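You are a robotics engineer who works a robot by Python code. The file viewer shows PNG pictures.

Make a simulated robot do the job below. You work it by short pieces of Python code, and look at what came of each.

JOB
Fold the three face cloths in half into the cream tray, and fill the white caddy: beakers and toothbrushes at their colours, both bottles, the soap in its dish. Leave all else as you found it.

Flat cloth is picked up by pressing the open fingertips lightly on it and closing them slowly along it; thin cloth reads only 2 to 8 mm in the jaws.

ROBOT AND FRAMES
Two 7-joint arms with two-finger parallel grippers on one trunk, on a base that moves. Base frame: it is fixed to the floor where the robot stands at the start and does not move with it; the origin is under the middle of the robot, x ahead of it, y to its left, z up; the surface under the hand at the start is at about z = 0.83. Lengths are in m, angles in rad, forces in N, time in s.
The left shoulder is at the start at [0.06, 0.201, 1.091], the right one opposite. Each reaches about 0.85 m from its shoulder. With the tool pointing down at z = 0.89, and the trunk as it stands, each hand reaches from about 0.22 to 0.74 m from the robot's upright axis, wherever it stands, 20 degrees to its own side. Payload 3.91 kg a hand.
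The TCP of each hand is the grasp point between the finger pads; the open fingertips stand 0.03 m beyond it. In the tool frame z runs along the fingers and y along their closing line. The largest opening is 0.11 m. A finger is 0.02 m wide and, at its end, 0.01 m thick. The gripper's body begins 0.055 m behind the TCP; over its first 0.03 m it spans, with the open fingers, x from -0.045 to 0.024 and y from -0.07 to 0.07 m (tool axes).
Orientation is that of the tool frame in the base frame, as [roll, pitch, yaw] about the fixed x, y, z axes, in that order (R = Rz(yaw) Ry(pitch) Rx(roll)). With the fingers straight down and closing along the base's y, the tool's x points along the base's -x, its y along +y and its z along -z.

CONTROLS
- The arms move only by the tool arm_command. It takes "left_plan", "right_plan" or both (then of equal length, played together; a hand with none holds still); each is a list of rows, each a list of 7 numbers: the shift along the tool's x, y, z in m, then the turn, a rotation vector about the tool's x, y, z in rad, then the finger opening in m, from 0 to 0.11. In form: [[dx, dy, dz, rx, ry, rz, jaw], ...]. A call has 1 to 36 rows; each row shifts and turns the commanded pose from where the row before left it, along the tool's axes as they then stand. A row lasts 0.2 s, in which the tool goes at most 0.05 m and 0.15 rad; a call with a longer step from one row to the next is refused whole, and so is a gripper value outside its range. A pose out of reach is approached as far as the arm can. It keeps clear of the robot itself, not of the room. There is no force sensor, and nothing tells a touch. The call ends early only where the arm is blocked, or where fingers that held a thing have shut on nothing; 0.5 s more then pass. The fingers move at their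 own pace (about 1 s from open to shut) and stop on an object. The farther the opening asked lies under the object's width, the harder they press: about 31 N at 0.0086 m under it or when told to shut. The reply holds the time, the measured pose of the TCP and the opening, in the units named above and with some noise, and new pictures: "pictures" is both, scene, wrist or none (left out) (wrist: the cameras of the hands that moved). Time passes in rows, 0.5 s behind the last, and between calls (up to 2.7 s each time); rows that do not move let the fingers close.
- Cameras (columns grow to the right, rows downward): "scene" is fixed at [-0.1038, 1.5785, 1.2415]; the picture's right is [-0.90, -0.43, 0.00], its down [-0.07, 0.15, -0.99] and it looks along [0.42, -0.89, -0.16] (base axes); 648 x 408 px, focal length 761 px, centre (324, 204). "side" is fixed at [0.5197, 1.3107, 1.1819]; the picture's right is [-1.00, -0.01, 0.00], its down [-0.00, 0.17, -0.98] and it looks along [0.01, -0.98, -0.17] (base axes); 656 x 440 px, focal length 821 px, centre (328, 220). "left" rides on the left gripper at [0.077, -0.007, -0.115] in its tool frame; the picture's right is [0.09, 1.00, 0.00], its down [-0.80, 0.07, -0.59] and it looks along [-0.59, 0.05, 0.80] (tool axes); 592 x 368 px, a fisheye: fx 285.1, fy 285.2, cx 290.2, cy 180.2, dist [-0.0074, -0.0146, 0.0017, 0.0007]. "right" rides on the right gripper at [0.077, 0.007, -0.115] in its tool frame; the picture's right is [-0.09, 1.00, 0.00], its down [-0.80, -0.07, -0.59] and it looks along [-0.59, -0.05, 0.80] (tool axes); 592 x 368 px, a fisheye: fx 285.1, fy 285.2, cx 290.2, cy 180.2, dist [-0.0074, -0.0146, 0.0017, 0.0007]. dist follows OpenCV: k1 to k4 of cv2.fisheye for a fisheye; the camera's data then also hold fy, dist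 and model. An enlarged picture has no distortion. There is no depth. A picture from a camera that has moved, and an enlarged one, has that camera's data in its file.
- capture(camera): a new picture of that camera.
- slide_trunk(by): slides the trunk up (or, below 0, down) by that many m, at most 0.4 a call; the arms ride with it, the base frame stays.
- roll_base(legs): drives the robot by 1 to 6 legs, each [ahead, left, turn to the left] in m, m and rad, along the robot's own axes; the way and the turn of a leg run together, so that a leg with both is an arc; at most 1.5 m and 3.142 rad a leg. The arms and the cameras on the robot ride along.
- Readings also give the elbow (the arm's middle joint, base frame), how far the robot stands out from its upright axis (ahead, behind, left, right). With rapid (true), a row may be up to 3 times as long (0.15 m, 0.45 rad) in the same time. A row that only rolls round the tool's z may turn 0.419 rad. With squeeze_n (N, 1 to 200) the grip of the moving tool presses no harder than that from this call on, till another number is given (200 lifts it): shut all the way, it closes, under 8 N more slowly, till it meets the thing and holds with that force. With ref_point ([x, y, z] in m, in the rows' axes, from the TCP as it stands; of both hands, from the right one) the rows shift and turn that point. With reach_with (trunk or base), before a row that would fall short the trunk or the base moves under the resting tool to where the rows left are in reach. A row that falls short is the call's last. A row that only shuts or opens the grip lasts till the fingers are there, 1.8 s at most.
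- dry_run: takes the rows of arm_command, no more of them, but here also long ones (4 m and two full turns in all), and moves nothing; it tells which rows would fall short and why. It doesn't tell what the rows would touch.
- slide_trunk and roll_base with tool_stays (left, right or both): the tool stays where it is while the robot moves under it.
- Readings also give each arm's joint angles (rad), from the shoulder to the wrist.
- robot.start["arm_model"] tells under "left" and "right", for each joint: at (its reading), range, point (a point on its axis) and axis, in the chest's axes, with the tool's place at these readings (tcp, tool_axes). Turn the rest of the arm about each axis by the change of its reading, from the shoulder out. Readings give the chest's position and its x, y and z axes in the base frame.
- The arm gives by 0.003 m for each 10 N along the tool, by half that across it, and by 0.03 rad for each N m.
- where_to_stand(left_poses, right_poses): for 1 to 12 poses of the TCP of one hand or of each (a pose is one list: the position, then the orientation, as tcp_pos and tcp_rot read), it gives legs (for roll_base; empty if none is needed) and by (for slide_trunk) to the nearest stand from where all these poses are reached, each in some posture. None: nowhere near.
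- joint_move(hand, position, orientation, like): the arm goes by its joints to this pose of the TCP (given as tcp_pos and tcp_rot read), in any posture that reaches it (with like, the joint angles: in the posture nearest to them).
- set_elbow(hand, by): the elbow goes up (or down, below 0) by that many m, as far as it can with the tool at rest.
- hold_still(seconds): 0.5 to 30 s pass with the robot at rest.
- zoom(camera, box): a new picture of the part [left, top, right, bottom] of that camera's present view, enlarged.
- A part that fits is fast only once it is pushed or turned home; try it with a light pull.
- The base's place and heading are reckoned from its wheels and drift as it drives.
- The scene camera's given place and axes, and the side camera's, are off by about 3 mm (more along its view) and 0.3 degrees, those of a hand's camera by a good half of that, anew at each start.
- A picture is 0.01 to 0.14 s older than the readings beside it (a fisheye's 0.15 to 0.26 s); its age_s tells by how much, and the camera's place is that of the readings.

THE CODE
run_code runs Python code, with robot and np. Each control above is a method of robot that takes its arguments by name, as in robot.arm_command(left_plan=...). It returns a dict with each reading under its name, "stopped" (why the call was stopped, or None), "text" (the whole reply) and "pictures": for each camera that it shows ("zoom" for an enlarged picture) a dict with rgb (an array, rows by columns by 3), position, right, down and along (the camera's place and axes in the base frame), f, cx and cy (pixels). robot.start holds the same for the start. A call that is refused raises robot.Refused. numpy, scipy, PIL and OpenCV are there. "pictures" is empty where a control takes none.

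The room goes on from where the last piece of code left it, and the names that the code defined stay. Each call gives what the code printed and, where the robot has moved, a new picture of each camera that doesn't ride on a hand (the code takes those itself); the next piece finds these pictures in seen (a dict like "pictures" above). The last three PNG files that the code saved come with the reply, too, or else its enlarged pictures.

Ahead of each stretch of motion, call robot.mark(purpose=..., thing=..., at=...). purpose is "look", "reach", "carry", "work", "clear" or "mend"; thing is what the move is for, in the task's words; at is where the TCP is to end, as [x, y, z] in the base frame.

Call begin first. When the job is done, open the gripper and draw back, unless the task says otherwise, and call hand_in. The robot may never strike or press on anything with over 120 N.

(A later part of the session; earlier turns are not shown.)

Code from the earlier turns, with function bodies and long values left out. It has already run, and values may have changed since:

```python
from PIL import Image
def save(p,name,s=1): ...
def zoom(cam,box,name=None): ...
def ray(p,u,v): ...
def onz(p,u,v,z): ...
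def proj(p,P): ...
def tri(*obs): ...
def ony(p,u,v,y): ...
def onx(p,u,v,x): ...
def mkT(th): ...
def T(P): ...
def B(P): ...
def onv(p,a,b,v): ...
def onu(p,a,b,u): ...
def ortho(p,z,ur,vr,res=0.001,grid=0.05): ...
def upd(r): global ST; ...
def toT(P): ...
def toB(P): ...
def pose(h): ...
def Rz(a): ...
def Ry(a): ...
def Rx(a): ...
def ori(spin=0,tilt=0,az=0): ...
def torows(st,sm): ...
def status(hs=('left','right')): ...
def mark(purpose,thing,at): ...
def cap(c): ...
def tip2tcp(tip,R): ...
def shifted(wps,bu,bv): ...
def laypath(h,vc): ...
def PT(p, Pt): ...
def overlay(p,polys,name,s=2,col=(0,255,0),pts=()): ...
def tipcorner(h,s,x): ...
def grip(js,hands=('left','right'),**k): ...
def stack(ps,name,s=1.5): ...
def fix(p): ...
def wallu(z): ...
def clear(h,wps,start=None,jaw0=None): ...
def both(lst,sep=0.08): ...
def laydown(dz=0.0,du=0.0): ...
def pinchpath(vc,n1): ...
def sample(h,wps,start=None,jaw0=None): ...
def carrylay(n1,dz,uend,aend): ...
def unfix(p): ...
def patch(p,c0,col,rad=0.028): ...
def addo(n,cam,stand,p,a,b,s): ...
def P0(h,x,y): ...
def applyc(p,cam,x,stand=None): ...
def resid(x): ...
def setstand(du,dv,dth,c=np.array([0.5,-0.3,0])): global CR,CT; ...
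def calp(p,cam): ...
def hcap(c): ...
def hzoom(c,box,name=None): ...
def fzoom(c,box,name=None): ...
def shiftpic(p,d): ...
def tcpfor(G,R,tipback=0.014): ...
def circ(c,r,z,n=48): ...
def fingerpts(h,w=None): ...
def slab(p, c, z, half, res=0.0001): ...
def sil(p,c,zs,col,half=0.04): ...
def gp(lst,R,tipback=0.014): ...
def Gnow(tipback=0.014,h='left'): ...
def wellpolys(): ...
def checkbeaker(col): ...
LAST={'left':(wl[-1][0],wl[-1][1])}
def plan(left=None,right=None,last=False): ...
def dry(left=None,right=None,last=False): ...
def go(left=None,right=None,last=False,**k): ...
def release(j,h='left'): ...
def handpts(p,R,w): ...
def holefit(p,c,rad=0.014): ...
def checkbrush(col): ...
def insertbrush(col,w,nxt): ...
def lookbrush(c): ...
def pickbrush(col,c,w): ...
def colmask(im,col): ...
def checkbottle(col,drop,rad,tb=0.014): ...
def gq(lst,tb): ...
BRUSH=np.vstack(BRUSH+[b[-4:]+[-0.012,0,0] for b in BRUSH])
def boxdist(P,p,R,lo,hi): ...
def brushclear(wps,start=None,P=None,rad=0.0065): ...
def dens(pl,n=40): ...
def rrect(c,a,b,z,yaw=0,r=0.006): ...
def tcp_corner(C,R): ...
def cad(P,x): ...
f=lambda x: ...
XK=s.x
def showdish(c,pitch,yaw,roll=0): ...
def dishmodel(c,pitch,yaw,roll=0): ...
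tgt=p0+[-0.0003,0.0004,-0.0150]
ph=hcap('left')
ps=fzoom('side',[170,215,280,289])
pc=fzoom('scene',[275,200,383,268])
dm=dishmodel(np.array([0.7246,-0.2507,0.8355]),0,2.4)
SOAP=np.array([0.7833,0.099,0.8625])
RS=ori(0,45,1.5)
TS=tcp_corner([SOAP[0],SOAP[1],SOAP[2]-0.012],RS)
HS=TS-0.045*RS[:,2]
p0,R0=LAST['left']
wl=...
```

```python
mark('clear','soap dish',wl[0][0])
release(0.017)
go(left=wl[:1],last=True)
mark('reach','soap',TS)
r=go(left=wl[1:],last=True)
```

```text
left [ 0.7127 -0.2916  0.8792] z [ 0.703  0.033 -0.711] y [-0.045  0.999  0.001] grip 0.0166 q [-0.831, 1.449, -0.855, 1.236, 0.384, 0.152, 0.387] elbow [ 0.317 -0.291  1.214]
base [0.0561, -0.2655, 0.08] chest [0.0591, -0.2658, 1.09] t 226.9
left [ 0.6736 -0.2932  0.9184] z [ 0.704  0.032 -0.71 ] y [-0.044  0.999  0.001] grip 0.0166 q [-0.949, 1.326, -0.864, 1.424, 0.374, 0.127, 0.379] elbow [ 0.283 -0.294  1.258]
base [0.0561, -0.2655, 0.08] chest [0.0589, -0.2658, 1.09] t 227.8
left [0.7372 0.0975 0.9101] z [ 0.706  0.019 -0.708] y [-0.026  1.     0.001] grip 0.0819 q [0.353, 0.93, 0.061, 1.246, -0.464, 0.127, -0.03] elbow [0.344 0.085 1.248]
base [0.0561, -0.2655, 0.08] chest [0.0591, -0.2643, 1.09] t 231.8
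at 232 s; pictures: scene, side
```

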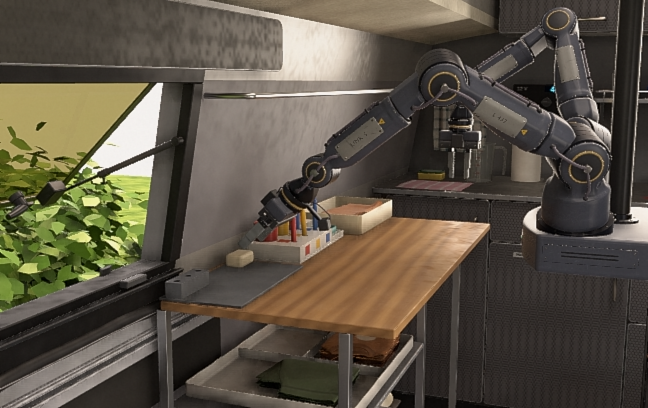

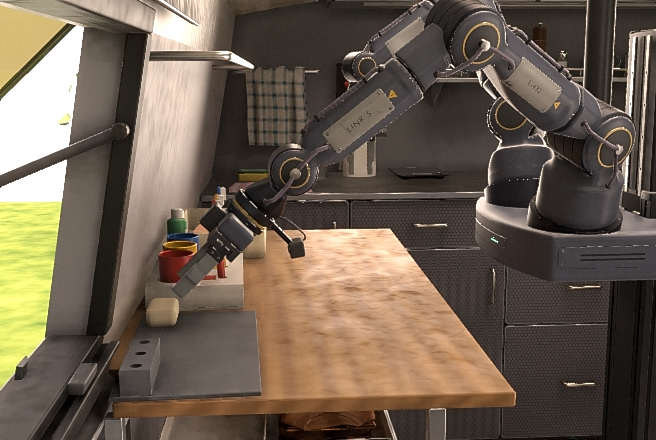

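```python
def soapmodel(c,yaw,zs=(0.005,0.0215),a=0.042,b=0.064):
    return [rrect(c,a,b,c[2]-0.0265+z,yaw,0.005) for z in zs]
sm_=soapmodel(SOAP,1.5)
ph=hcap('left');overlay(ph,sm_+fingerpts('left'),'a.png',2)
ps=fzoom('side',[140,265,260,345]);overlay(ps,sm_+fingerpts('left'),'b.png',1.3)
pc=fzoom('scene',[205,190,363,290]);overlay(pc,sm_+fingerpts('left')+dm[1:],'c.png',1.6)
```

```text
at 232 s; pictures: a.png, b.png, c.png
```

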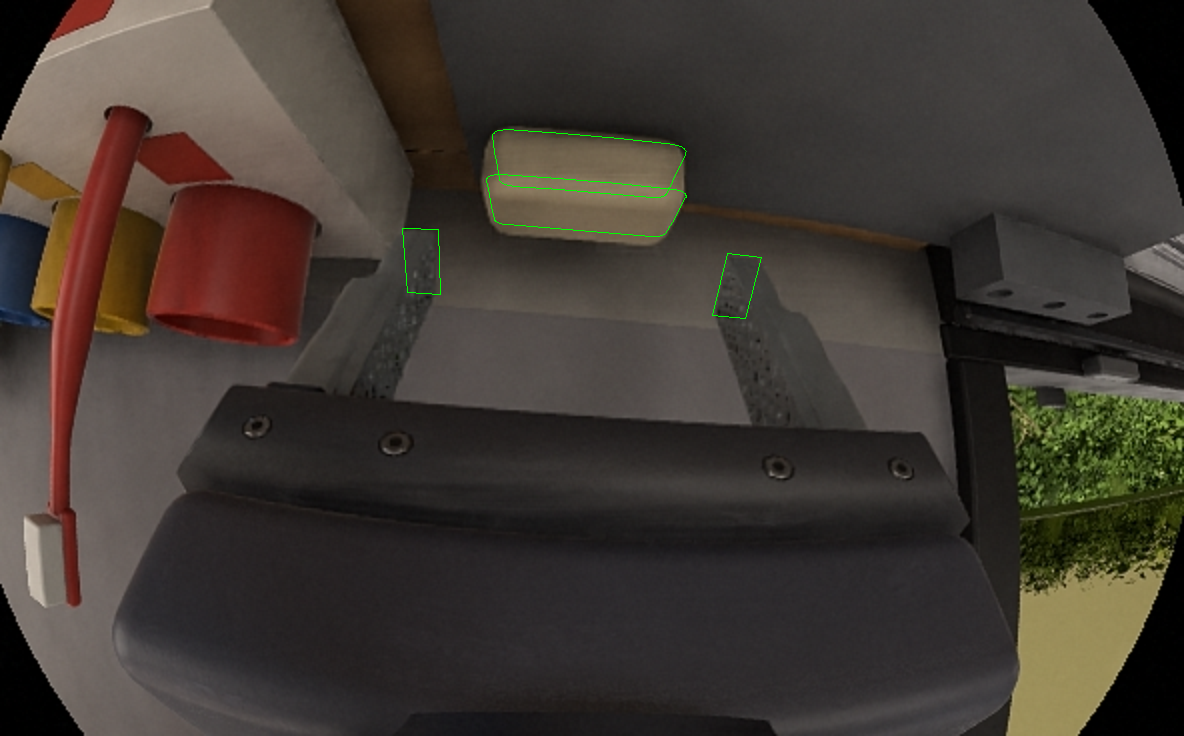

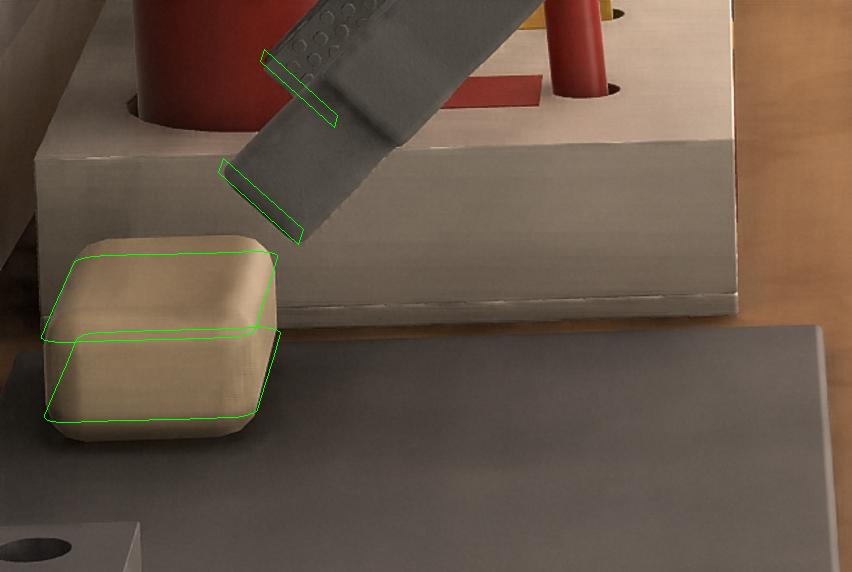

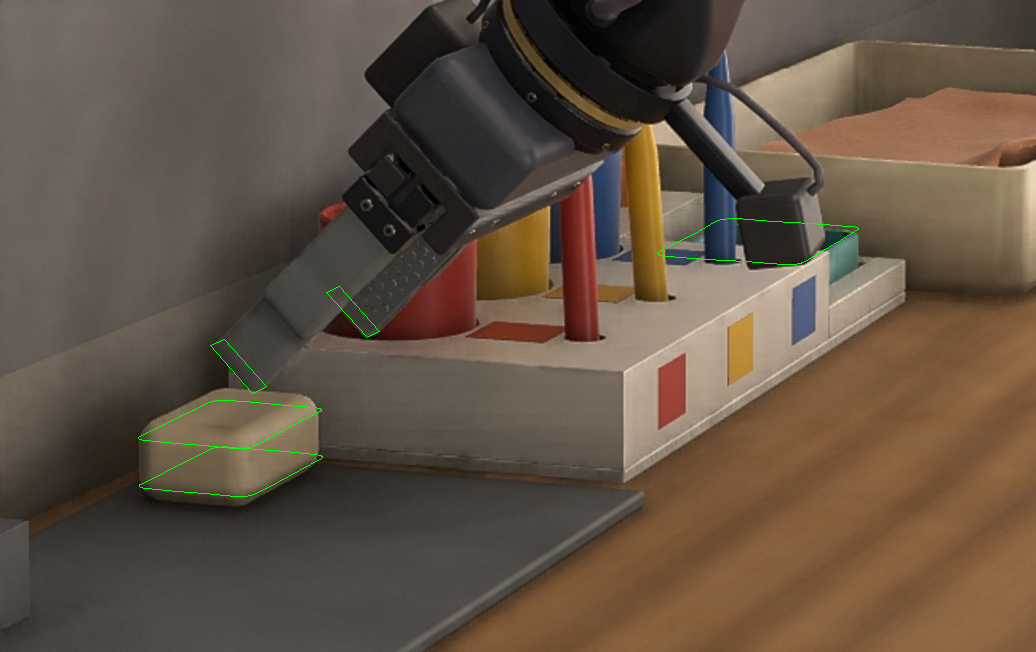

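```python
TS=tcp_corner([0.7836,0.0982,0.8500],RS)
wl=[(TS,RS,0.078,3)]
mark('reach','soap',TS)
go(left=wl,last=True)
grip([0.0],('left',),squeeze_n=12)
```

```text
left [0.7697 0.0978 0.8777] z [ 0.703  0.018 -0.711] y [-0.025  1.     0.   ] grip 0.0782 q [0.368, 1.079, 0.101, 1.051, -0.468, 0.182, -0.063] elbow [0.368 0.085 1.203]
base [0.0561, -0.2655, 0.08] chest [0.0592, -0.2643, 1.09] t 233.0
left [0.7693 0.098  0.8779] z [ 0.708  0.014 -0.706] y [-0.023  1.    -0.004] grip 0.0656 q [0.375, 1.077, 0.11, 1.058, -0.468, 0.171, -0.066] elbow [0.367 0.086 1.203]
base [0.0561, -0.2655, 0.08] chest [0.0593, -0.2644, 1.09] t 234.4
at 234 s; pictures: scene, side
```

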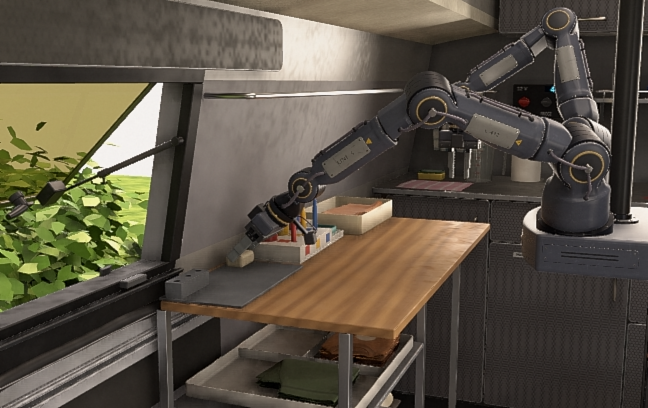

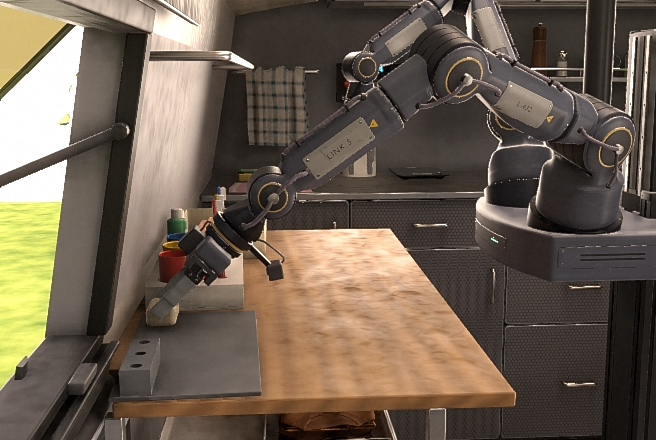

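```python
status(['left'])
p,R=pose('left')
C=p+R@np.array([0.0105,0,0.03]);print('corner',C)
sm_=soapmodel([0.7833,C[1],0.8625],1.5)
ph=hcap('left');overlay(ph,sm_+fingerpts('left'),'a.png',2)
ps=fzoom('side',[140,275,220,335]);overlay(ps,sm_+fingerpts('left'),'b.png',1.3)
pc=fzoom('scene',[205,230,313,298]);overlay(pc,sm_+fingerpts('left'),'c.png',1.3)
```

```text
left [0.7693 0.098  0.8779] z [ 0.708  0.014 -0.706] y [-0.023  1.    -0.004] grip 0.0656 q [0.375, 1.077, 0.11, 1.058, -0.468, 0.171, -0.066] elbow [0.367 0.086 1.203]
base [0.0561, -0.2655, 0.08] chest [0.0593, -0.2644, 1.09] t 234.4
corner [0.7831 0.0982 0.8493]
at 234 s; pictures: a.png, b.png, c.png
```

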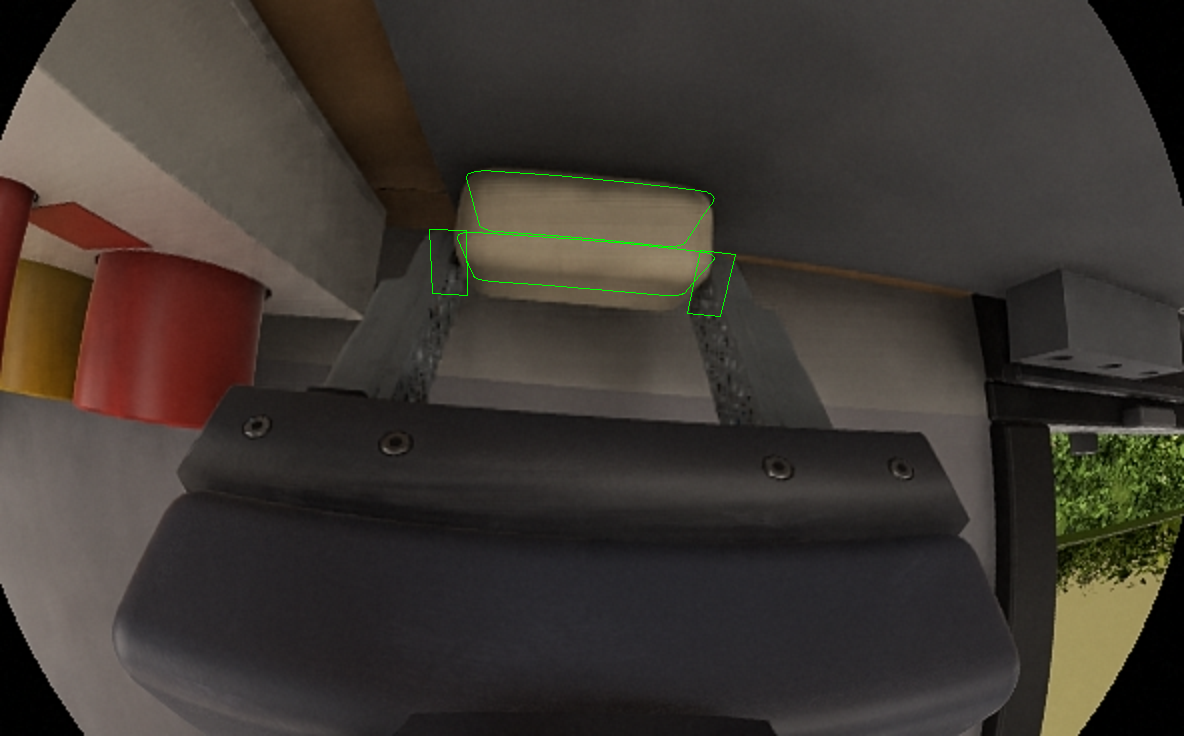

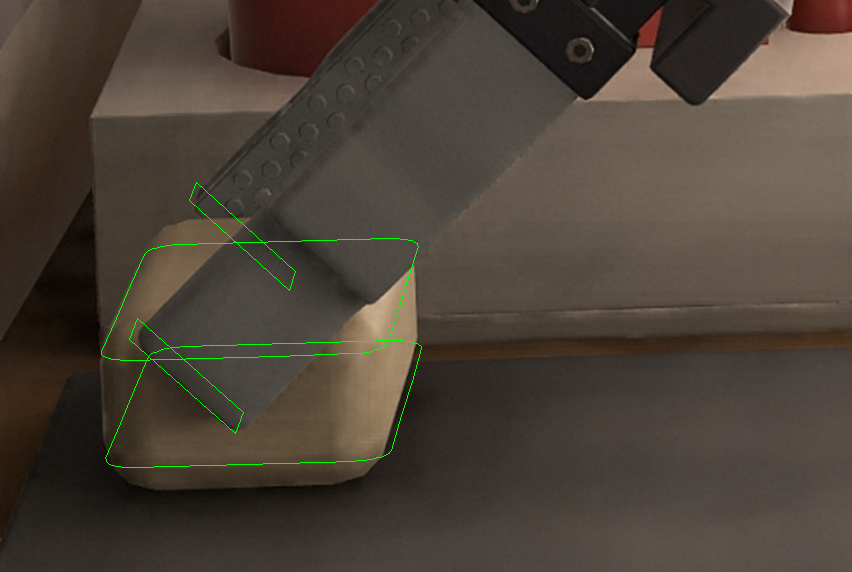

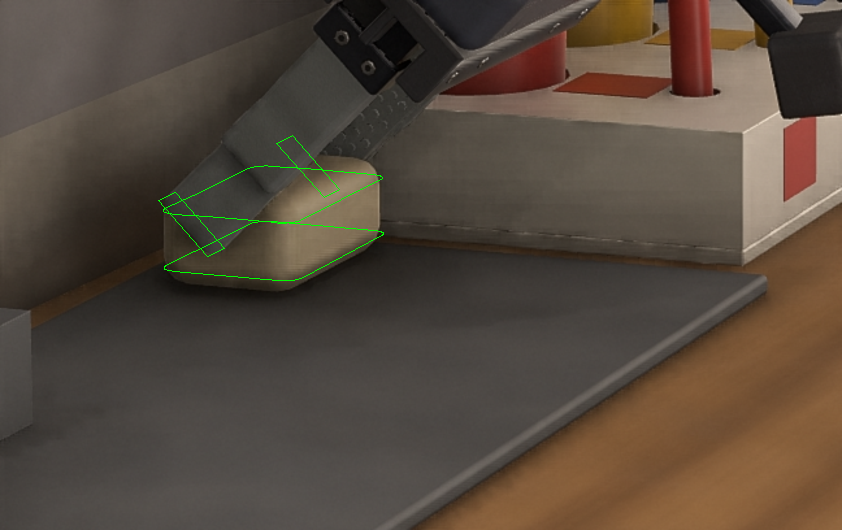

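```python
RS2=ori(0,45,2.4)
DC=np.array([0.7246,-0.2515,0.8625])
TD=tcp_corner(DC,RS2);HD=TD+[0,0,0.021];print(TD,HD)
wl=[(np.array([0.762,0.098,0.898]),RS,0.0,2),
    (np.array([0.730,0.097,0.925]),RS,0.0,2),
    (np.array([0.670,0.088,0.943]),RS,0.0,2),
    (np.array([0.628,0.045,0.946]),RS,0.0,2),
    (np.array([0.615,-0.020,0.946]),RS,0.0,2),
    (np.array([0.617,-0.185,0.946]),RS2,0.0,5),
    (np.array([0.638,-0.238,0.944]),RS2,0.0,2),
    (np.array([0.685,-0.253,0.932]),RS2,0.0,2),
    (HD,RS2,0.0,3)]
BR=cad(BRUSH,XK)
clear('left',wl);brushclear(wl+[(TD,RS2,0.074,2)],P=BR)
st,smp=sample('left',wl,LAST['left'])
for p,R,j in smp:
    c=p+R@np.array([0.0105,0,0.03])
    d=np.linalg.norm(np.maximum(np.abs(BR-c)-[0.022,0.034,0.014],0),axis=1).min()-0.0065
    print(p.round(3),'soap bottom %.3f far face %.3f brush %.3f'%(c[2]-0.0135,c[0]+0.022,d))
print(dry(left=wl,last=True))
pc=fzoom('scene',[255,165,383,268]);overlay(pc,[],'c.png',1.3,pts=BR[::3])
```

```text
[ 0.7108 -0.2521  0.8911] [ 0.7108 -0.2521  0.9121]
left wall clearance 0.045 (row 0), rail 0.105 (row 3)
brush clearance 0.008 at row 21; last 0.015
[0.767 0.098 0.887] soap bottom 0.845 far face 0.803 brush 0.096
[0.762 0.098 0.898] soap bottom 0.856 far face 0.798 brush 0.093
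[0.75  0.098 0.912] soap bottom 0.869 far face 0.785 brush 0.087
[0.73  0.097 0.925] soap bottom 0.883 far face 0.766 brush 0.081
[0.701 0.094 0.936] soap bottom 0.894 far face 0.737 brush 0.076
[0.67  0.088 0.943] soap bottom 0.901 far face 0.706 brush 0.070
[0.645 0.071 0.945] soap bottom 0.903 far face 0.681 brush 0.057
[0.628 0.045 0.946] soap bottom 0.904 far face 0.664 brush 0.046
[0.619 0.014 0.946] soap bottom 0.904 far face 0.655 brush 0.043
[ 0.615 -0.02   0.946] soap bottom 0.904 far face 0.651 brush 0.046
[ 0.615 -0.053  0.946] soap bottom 0.904 far face 0.651 brush 0.046
[ 0.615 -0.088  0.946] soap bottom 0.904 far face 0.651 brush 0.049
[ 0.616 -0.122  0.946] soap bottom 0.904 far face 0.651 brush 0.049
[ 0.616 -0.155  0.946] soap bottom 0.904 far face 0.652 brush 0.048
[ 0.617 -0.185  0.946] soap bottom 0.904 far face 0.653 brush 0.048
[ 0.624 -0.216  0.945] soap bottom 0.903 far face 0.660 brush 0.041
[ 0.638 -0.238  0.944] soap bottom 0.902 far face 0.674 brush 0.037
[ 0.662 -0.248  0.939] soap bottom 0.897 far face 0.698 brush 0.033
[ 0.685 -0.253  0.932] soap bottom 0.890 far face 0.721 brush 0.037
[ 0.697 -0.253  0.925] soap bottom 0.883 far face 0.732 brush 0.037
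[ 0.705 -0.252  0.917] soap bottom 0.875 far face 0.741 brush 0.037
[ 0.711 -0.252  0.912] soap bottom 0.870 far face 0.747 brush 0.037
every row is in reach
True
at 234 s; pictures: scene, side, c.png
```

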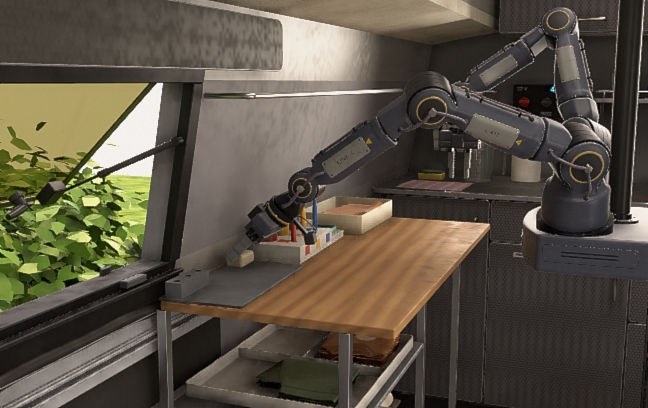

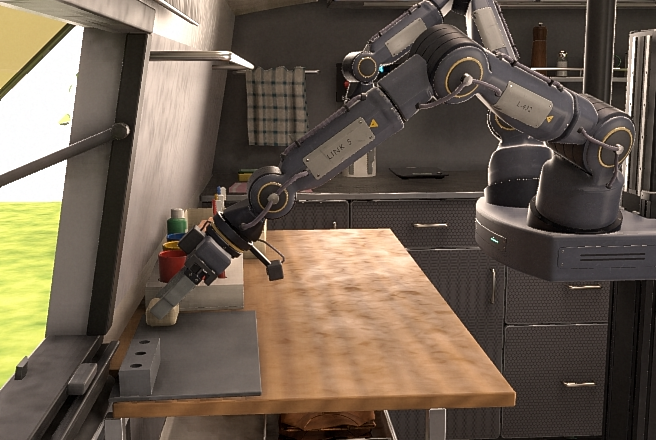

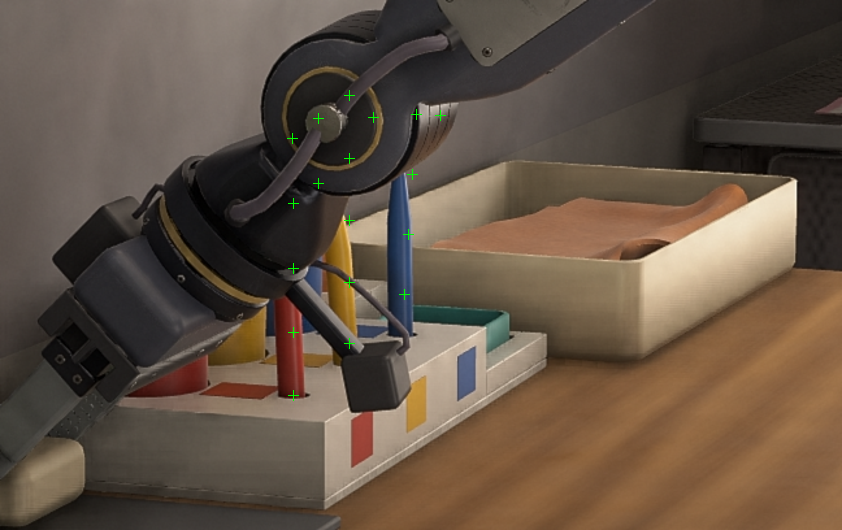

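```python
HD=np.array([0.702,-0.2525,0.915])
wl=wl[:-2]+[(np.array([0.678,-0.253,0.933]),RS2,0.0,2),(HD,RS2,0.0,2)]
brushclear(wl,P=BR)
if dry(left=wl,last=True):
    mark('carry','soap',TD)
    r=go(left=wl,last=True)
```

```text
brush clearance 0.013 at row 20; last 0.013
every row is in reach
left [ 0.7023 -0.252   0.9148] z [ 0.706  0.029 -0.707] y [-0.043  0.999 -0.003] grip 0.0656 q [-0.805, 1.281, -0.799, 1.384, 0.314, 0.091, 0.309] elbow [ 0.316 -0.258  1.261]
base [0.0561, -0.2655, 0.08] chest [0.0592, -0.2657, 1.0901] t 239.8
at 240 s; pictures: scene, side
```

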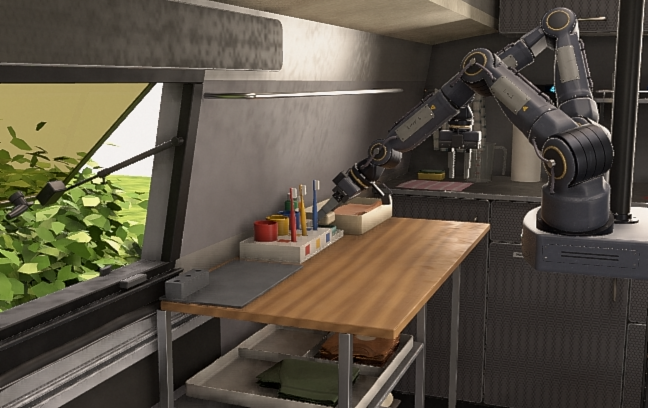

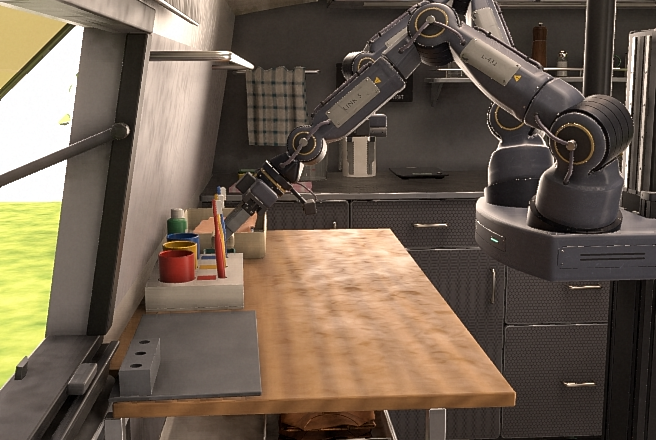

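```python
status(['left'])
p,R=pose('left')
C=p+R@np.array([0.0105,0,0.03]);print('corner',C)
sm_=soapmodel([C[0]+0.0002,C[1],C[2]+0.0132],2.4,b=0.066)
dm=dishmodel(np.array([0.7246,-0.2507,0.8345]),0,2.4)
ph=hcap('left');overlay(ph,sm_+dm[1:],'a.png',2,pts=BR)
ps=fzoom('side',[165,180,285,289]);overlay(ps,sm_+dm[1:],'b.png',1.5,pts=BR)
pc=fzoom('scene',[275,170,383,260]);overlay(pc,sm_+dm[1:],'c.png',1.5,pts=BR)
```

```text
left [ 0.7023 -0.252   0.9148] z [ 0.706  0.029 -0.707] y [-0.043  0.999 -0.003] grip 0.0656 q [-0.805, 1.281, -0.799, 1.384, 0.314, 0.091, 0.309] elbow [ 0.316 -0.258  1.261]
base [0.0561, -0.2655, 0.08] chest [0.0592, -0.2657, 1.0901] t 239.8
corner [ 0.7161 -0.2515  0.8862]
at 240 s; pictures: a.png, b.png, c.png
```

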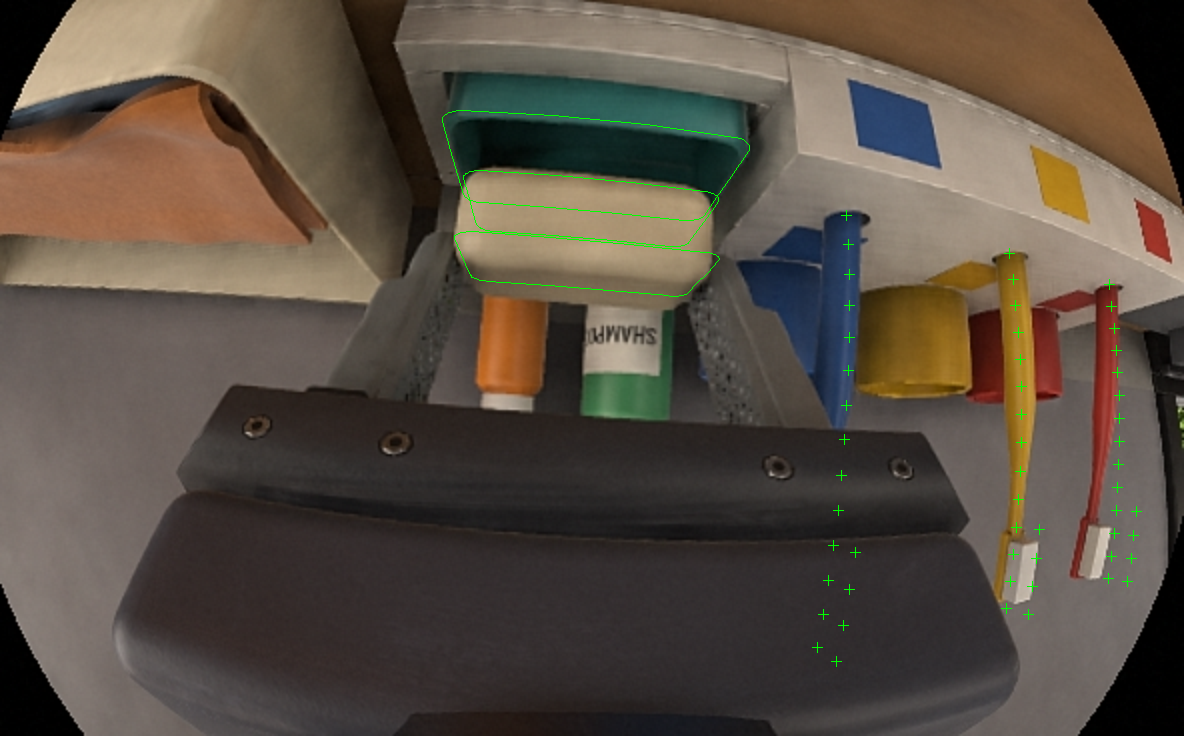

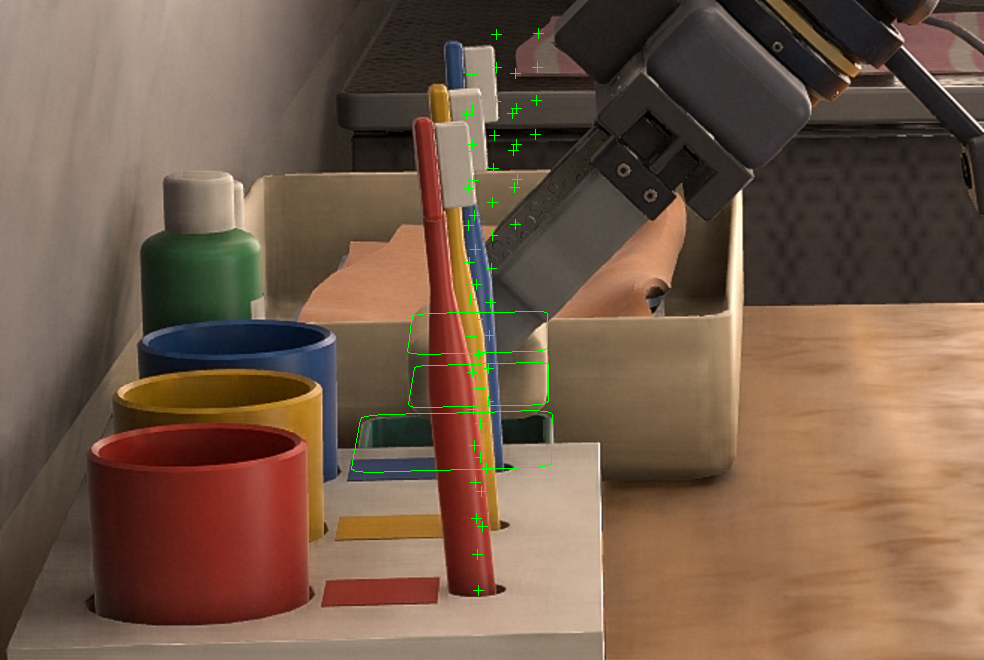

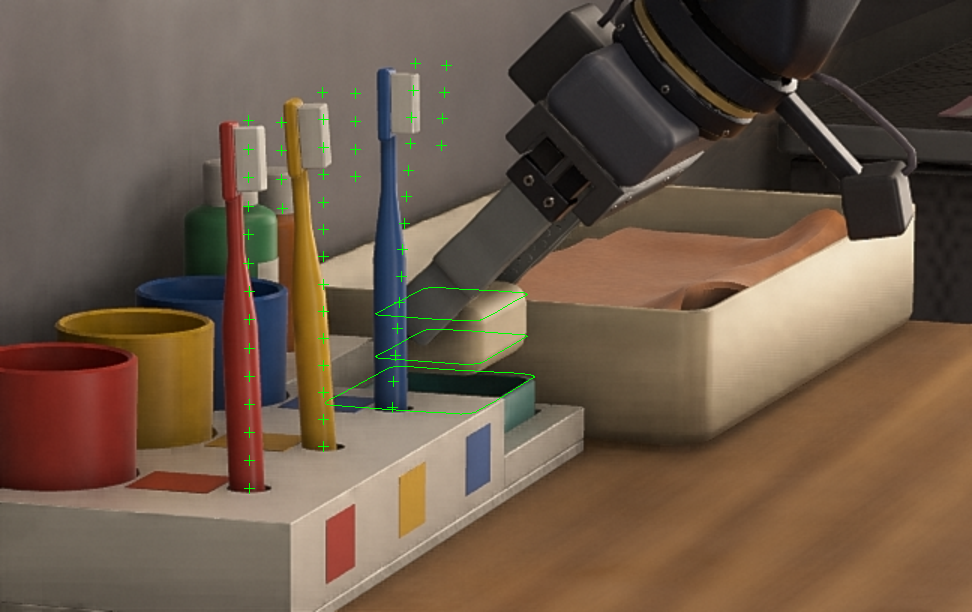

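```python
TD=tcp_corner([0.7243,-0.2526,0.8623],RS2)
wl=[(TD+[-0.002,0,0.014],RS2,0.0,1),(TD+[0,0,0.006],RS2,0.0,1),(TD,RS2,0.0,2)]
mark('carry','soap',TD)
r=go(left=wl,last=True)
```

```text
left [ 0.7103 -0.2528  0.8915] z [ 0.706  0.029 -0.707] y [-0.043  0.999 -0.003] grip 0.0656 q [-0.77, 1.337, -0.787, 1.337, 0.321, 0.072, 0.318] elbow [ 0.328 -0.259  1.242]
base [0.0561, -0.2655, 0.08] chest [0.0592, -0.2657, 1.0901] t 240.8
at 241 s; pictures: scene, side
```

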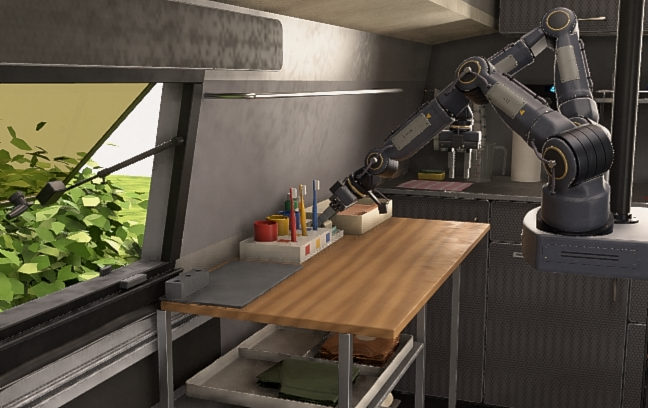

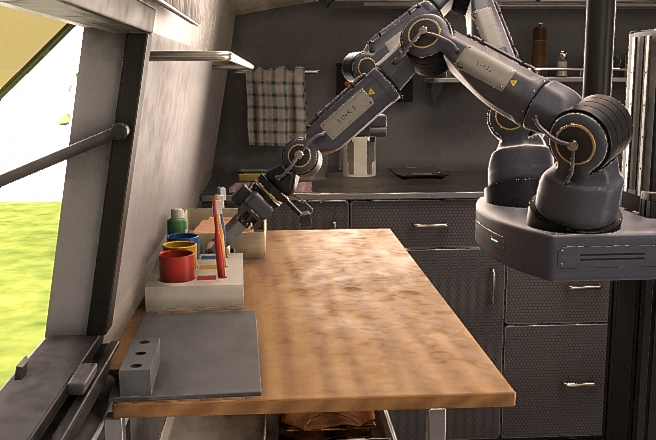

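```python
status(['left'])
p,R=pose('left')
C=p+R@np.array([0.0105,0,0.03]);print('corner',C)
ph=hcap('left');save(ph,'a.png',2)
ps=fzoom('side',[185,225,265,279]);save(ps,'b.png',1.3)
pc=fzoom('scene',[295,200,365,245]);save(pc,'c.png',1.3)
```

```text
left [ 0.7103 -0.2528  0.8915] z [ 0.706  0.029 -0.707] y [-0.043  0.999 -0.003] grip 0.0656 q [-0.77, 1.337, -0.787, 1.337, 0.321, 0.072, 0.318] elbow [ 0.328 -0.259  1.242]
base [0.0561, -0.2655, 0.08] chest [0.0592, -0.2657, 1.0901] t 240.8
corner [ 0.7241 -0.2523  0.8629]
at 241 s; pictures: a.png, b.png, c.png
```

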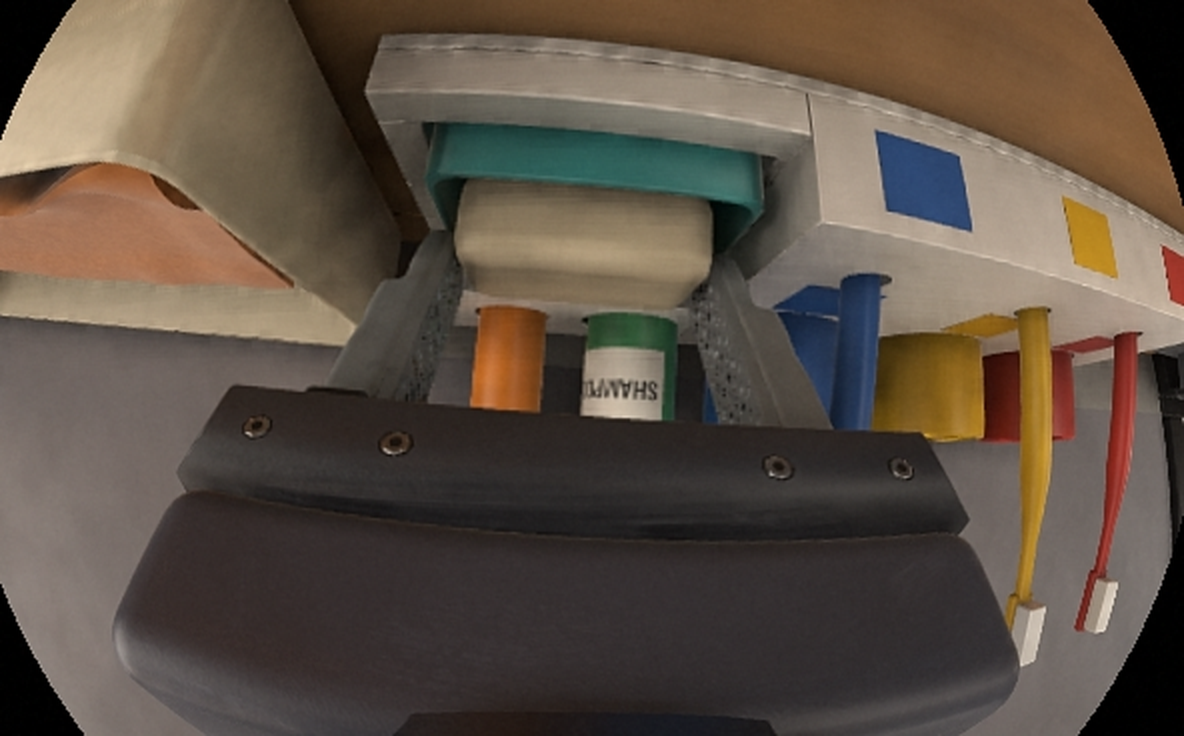

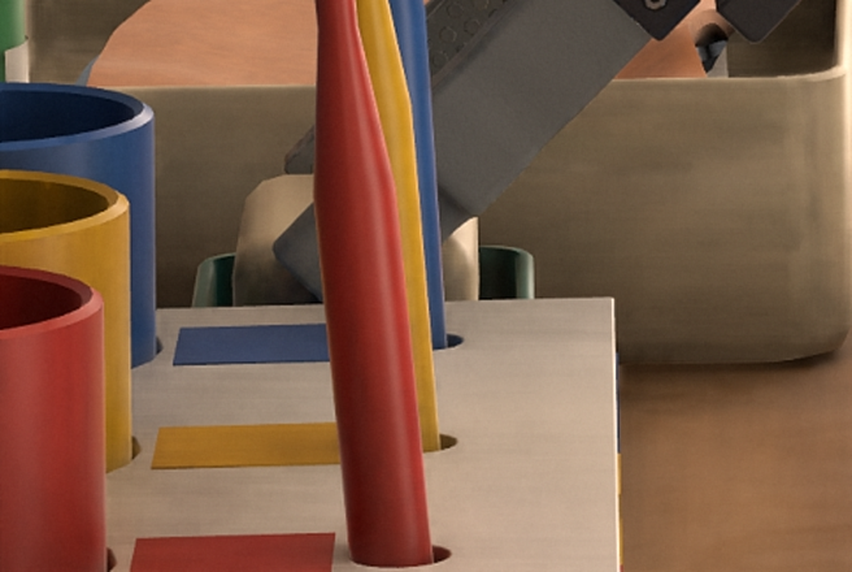

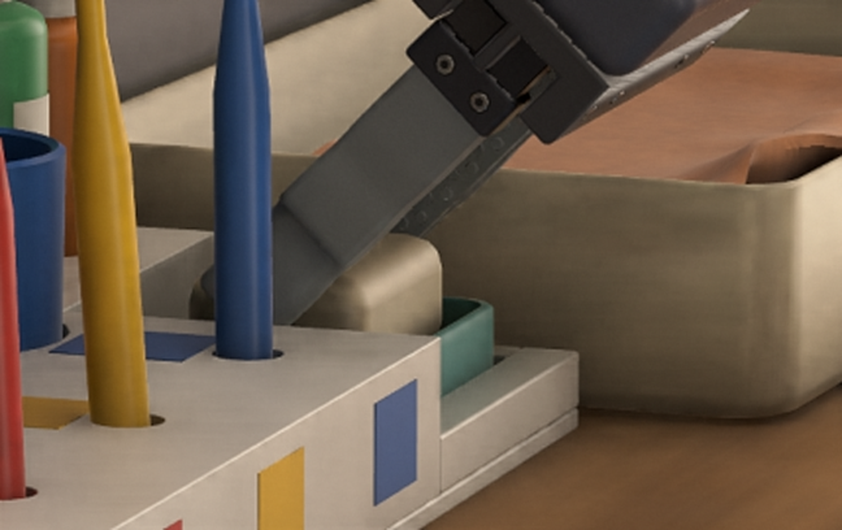

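```python
p0,R0=LAST['left']
END=np.array([0.560,-0.256,1.010])
wl=[(p0-0.05*R0[:,2],R0,0.0715,2),(END,R0,0.09,5)]
pr,Rr=pose('right')
wr=[(pr,Rr,0.03,2),(pr,Rr,0.09,5)]
brushclear(wl,P=BR);clear('left',wl)
if dry(left=wl,last=True):
    mark('clear','soap',END)
    release(0.0715)
    kw=plan(left=wl,last=True)
    rows=[[0,0,0,0,0,0,float(j)] for j in [0.03,0.03,0.045,0.06,0.075,0.09,0.09]]
    r=upd(robot.arm_command(left_plan=kw['left_plan'],right_plan=rows))
    print(r['stopped']);status()
```

```text
brush clearance 0.019 at row 1; last 0.100
left wall clearance 0.111 (row 0), rail 0.140 (row 1)
every row is in reach
left [ 0.711  -0.2528  0.8916] z [ 0.706  0.029 -0.708] y [-0.043  0.999 -0.001] grip 0.0715 q [-0.768, 1.339, -0.789, 1.333, 0.321, 0.077, 0.318] elbow [ 0.328 -0.259  1.242]
base [0.0561, -0.2655, 0.08] chest [0.0591, -0.2657, 1.0902] t 241.6
None
left [ 0.56   -0.2556  1.0105] z [ 0.706  0.027 -0.707] y [-0.042  0.999 -0.004] grip 0.0898 q [-1.267, 0.984, -0.993, 1.899, 0.319, 0.084, 0.34] elbow [ 0.175 -0.26   1.358]
right [ 0.4244 -0.5559  1.    ] z [-0.002 -0.005 -1.   ] y [-1.    -0.008  0.002] grip 0.0902 q [0.489, 0.278, 0.447, 1.976, -0.583, 0.977, -1.285] elbow [ 0.175 -0.627  1.381]
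base [0.0561, -0.2655, 0.08] chest [0.0586, -0.2657, 1.0901] t 244.1
at 244 s; pictures: scene, side
```

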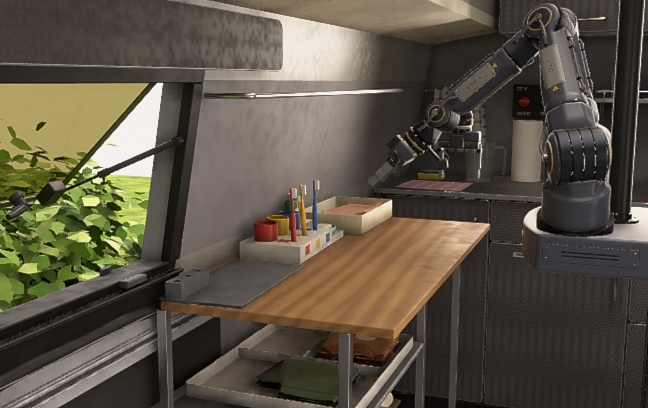

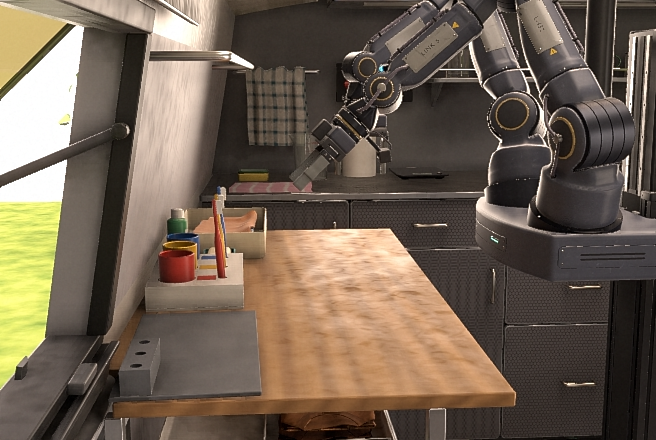

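```python
ph=hcap('left');save(ph,'a.png',2)
ps=fzoom('side',[135,175,305,320]);save(ps,'b.png',1.6)
pc=fzoom('scene',[230,165,400,275]);save(pc,'c.png',1.8)
```

```text
at 244 s; pictures: a.png, b.png, c.png
```

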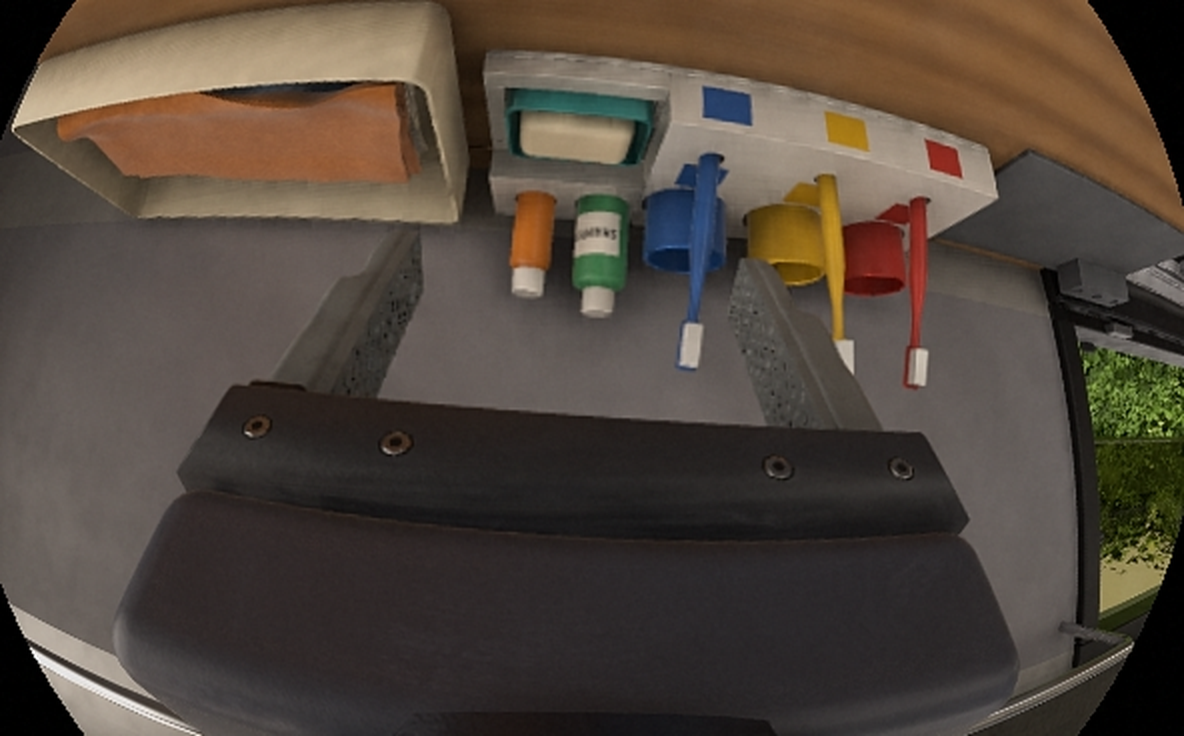

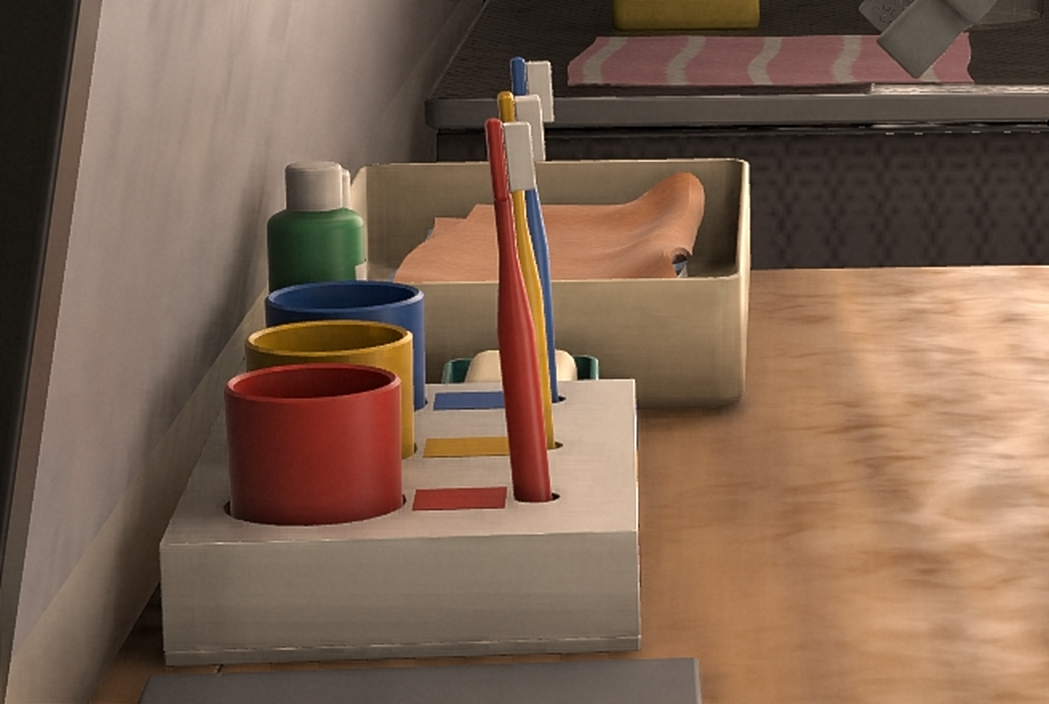

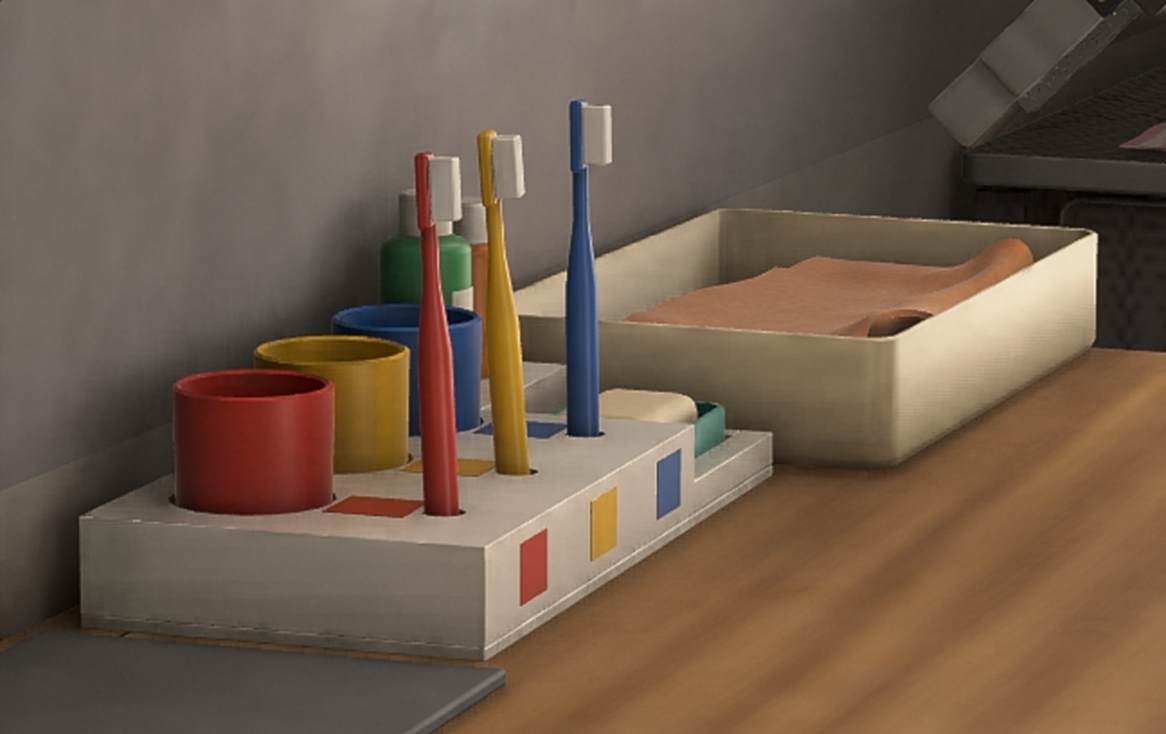

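```python
for c,n in(('scene','a.png'),('side','b.png')):
    a=np.asarray(robot.start['pictures'][c]['rgb']).astype('uint8');b=np.asarray(robot.capture(camera=c)['pictures'][c]['rgb']).astype('uint8')
    im=Image.fromarray(np.hstack([a[130:,80:560],b[130:,80:560]]));im=im.resize((int(im.width*1.6),int(im.height*1.6)),Image.LANCZOS);im.save(n)
p=hzoom('left',[0,0,350,170]);save(p,'c.png',1.8)
```

```text
at 244 s; pictures: a.png, b.png, c.png
```

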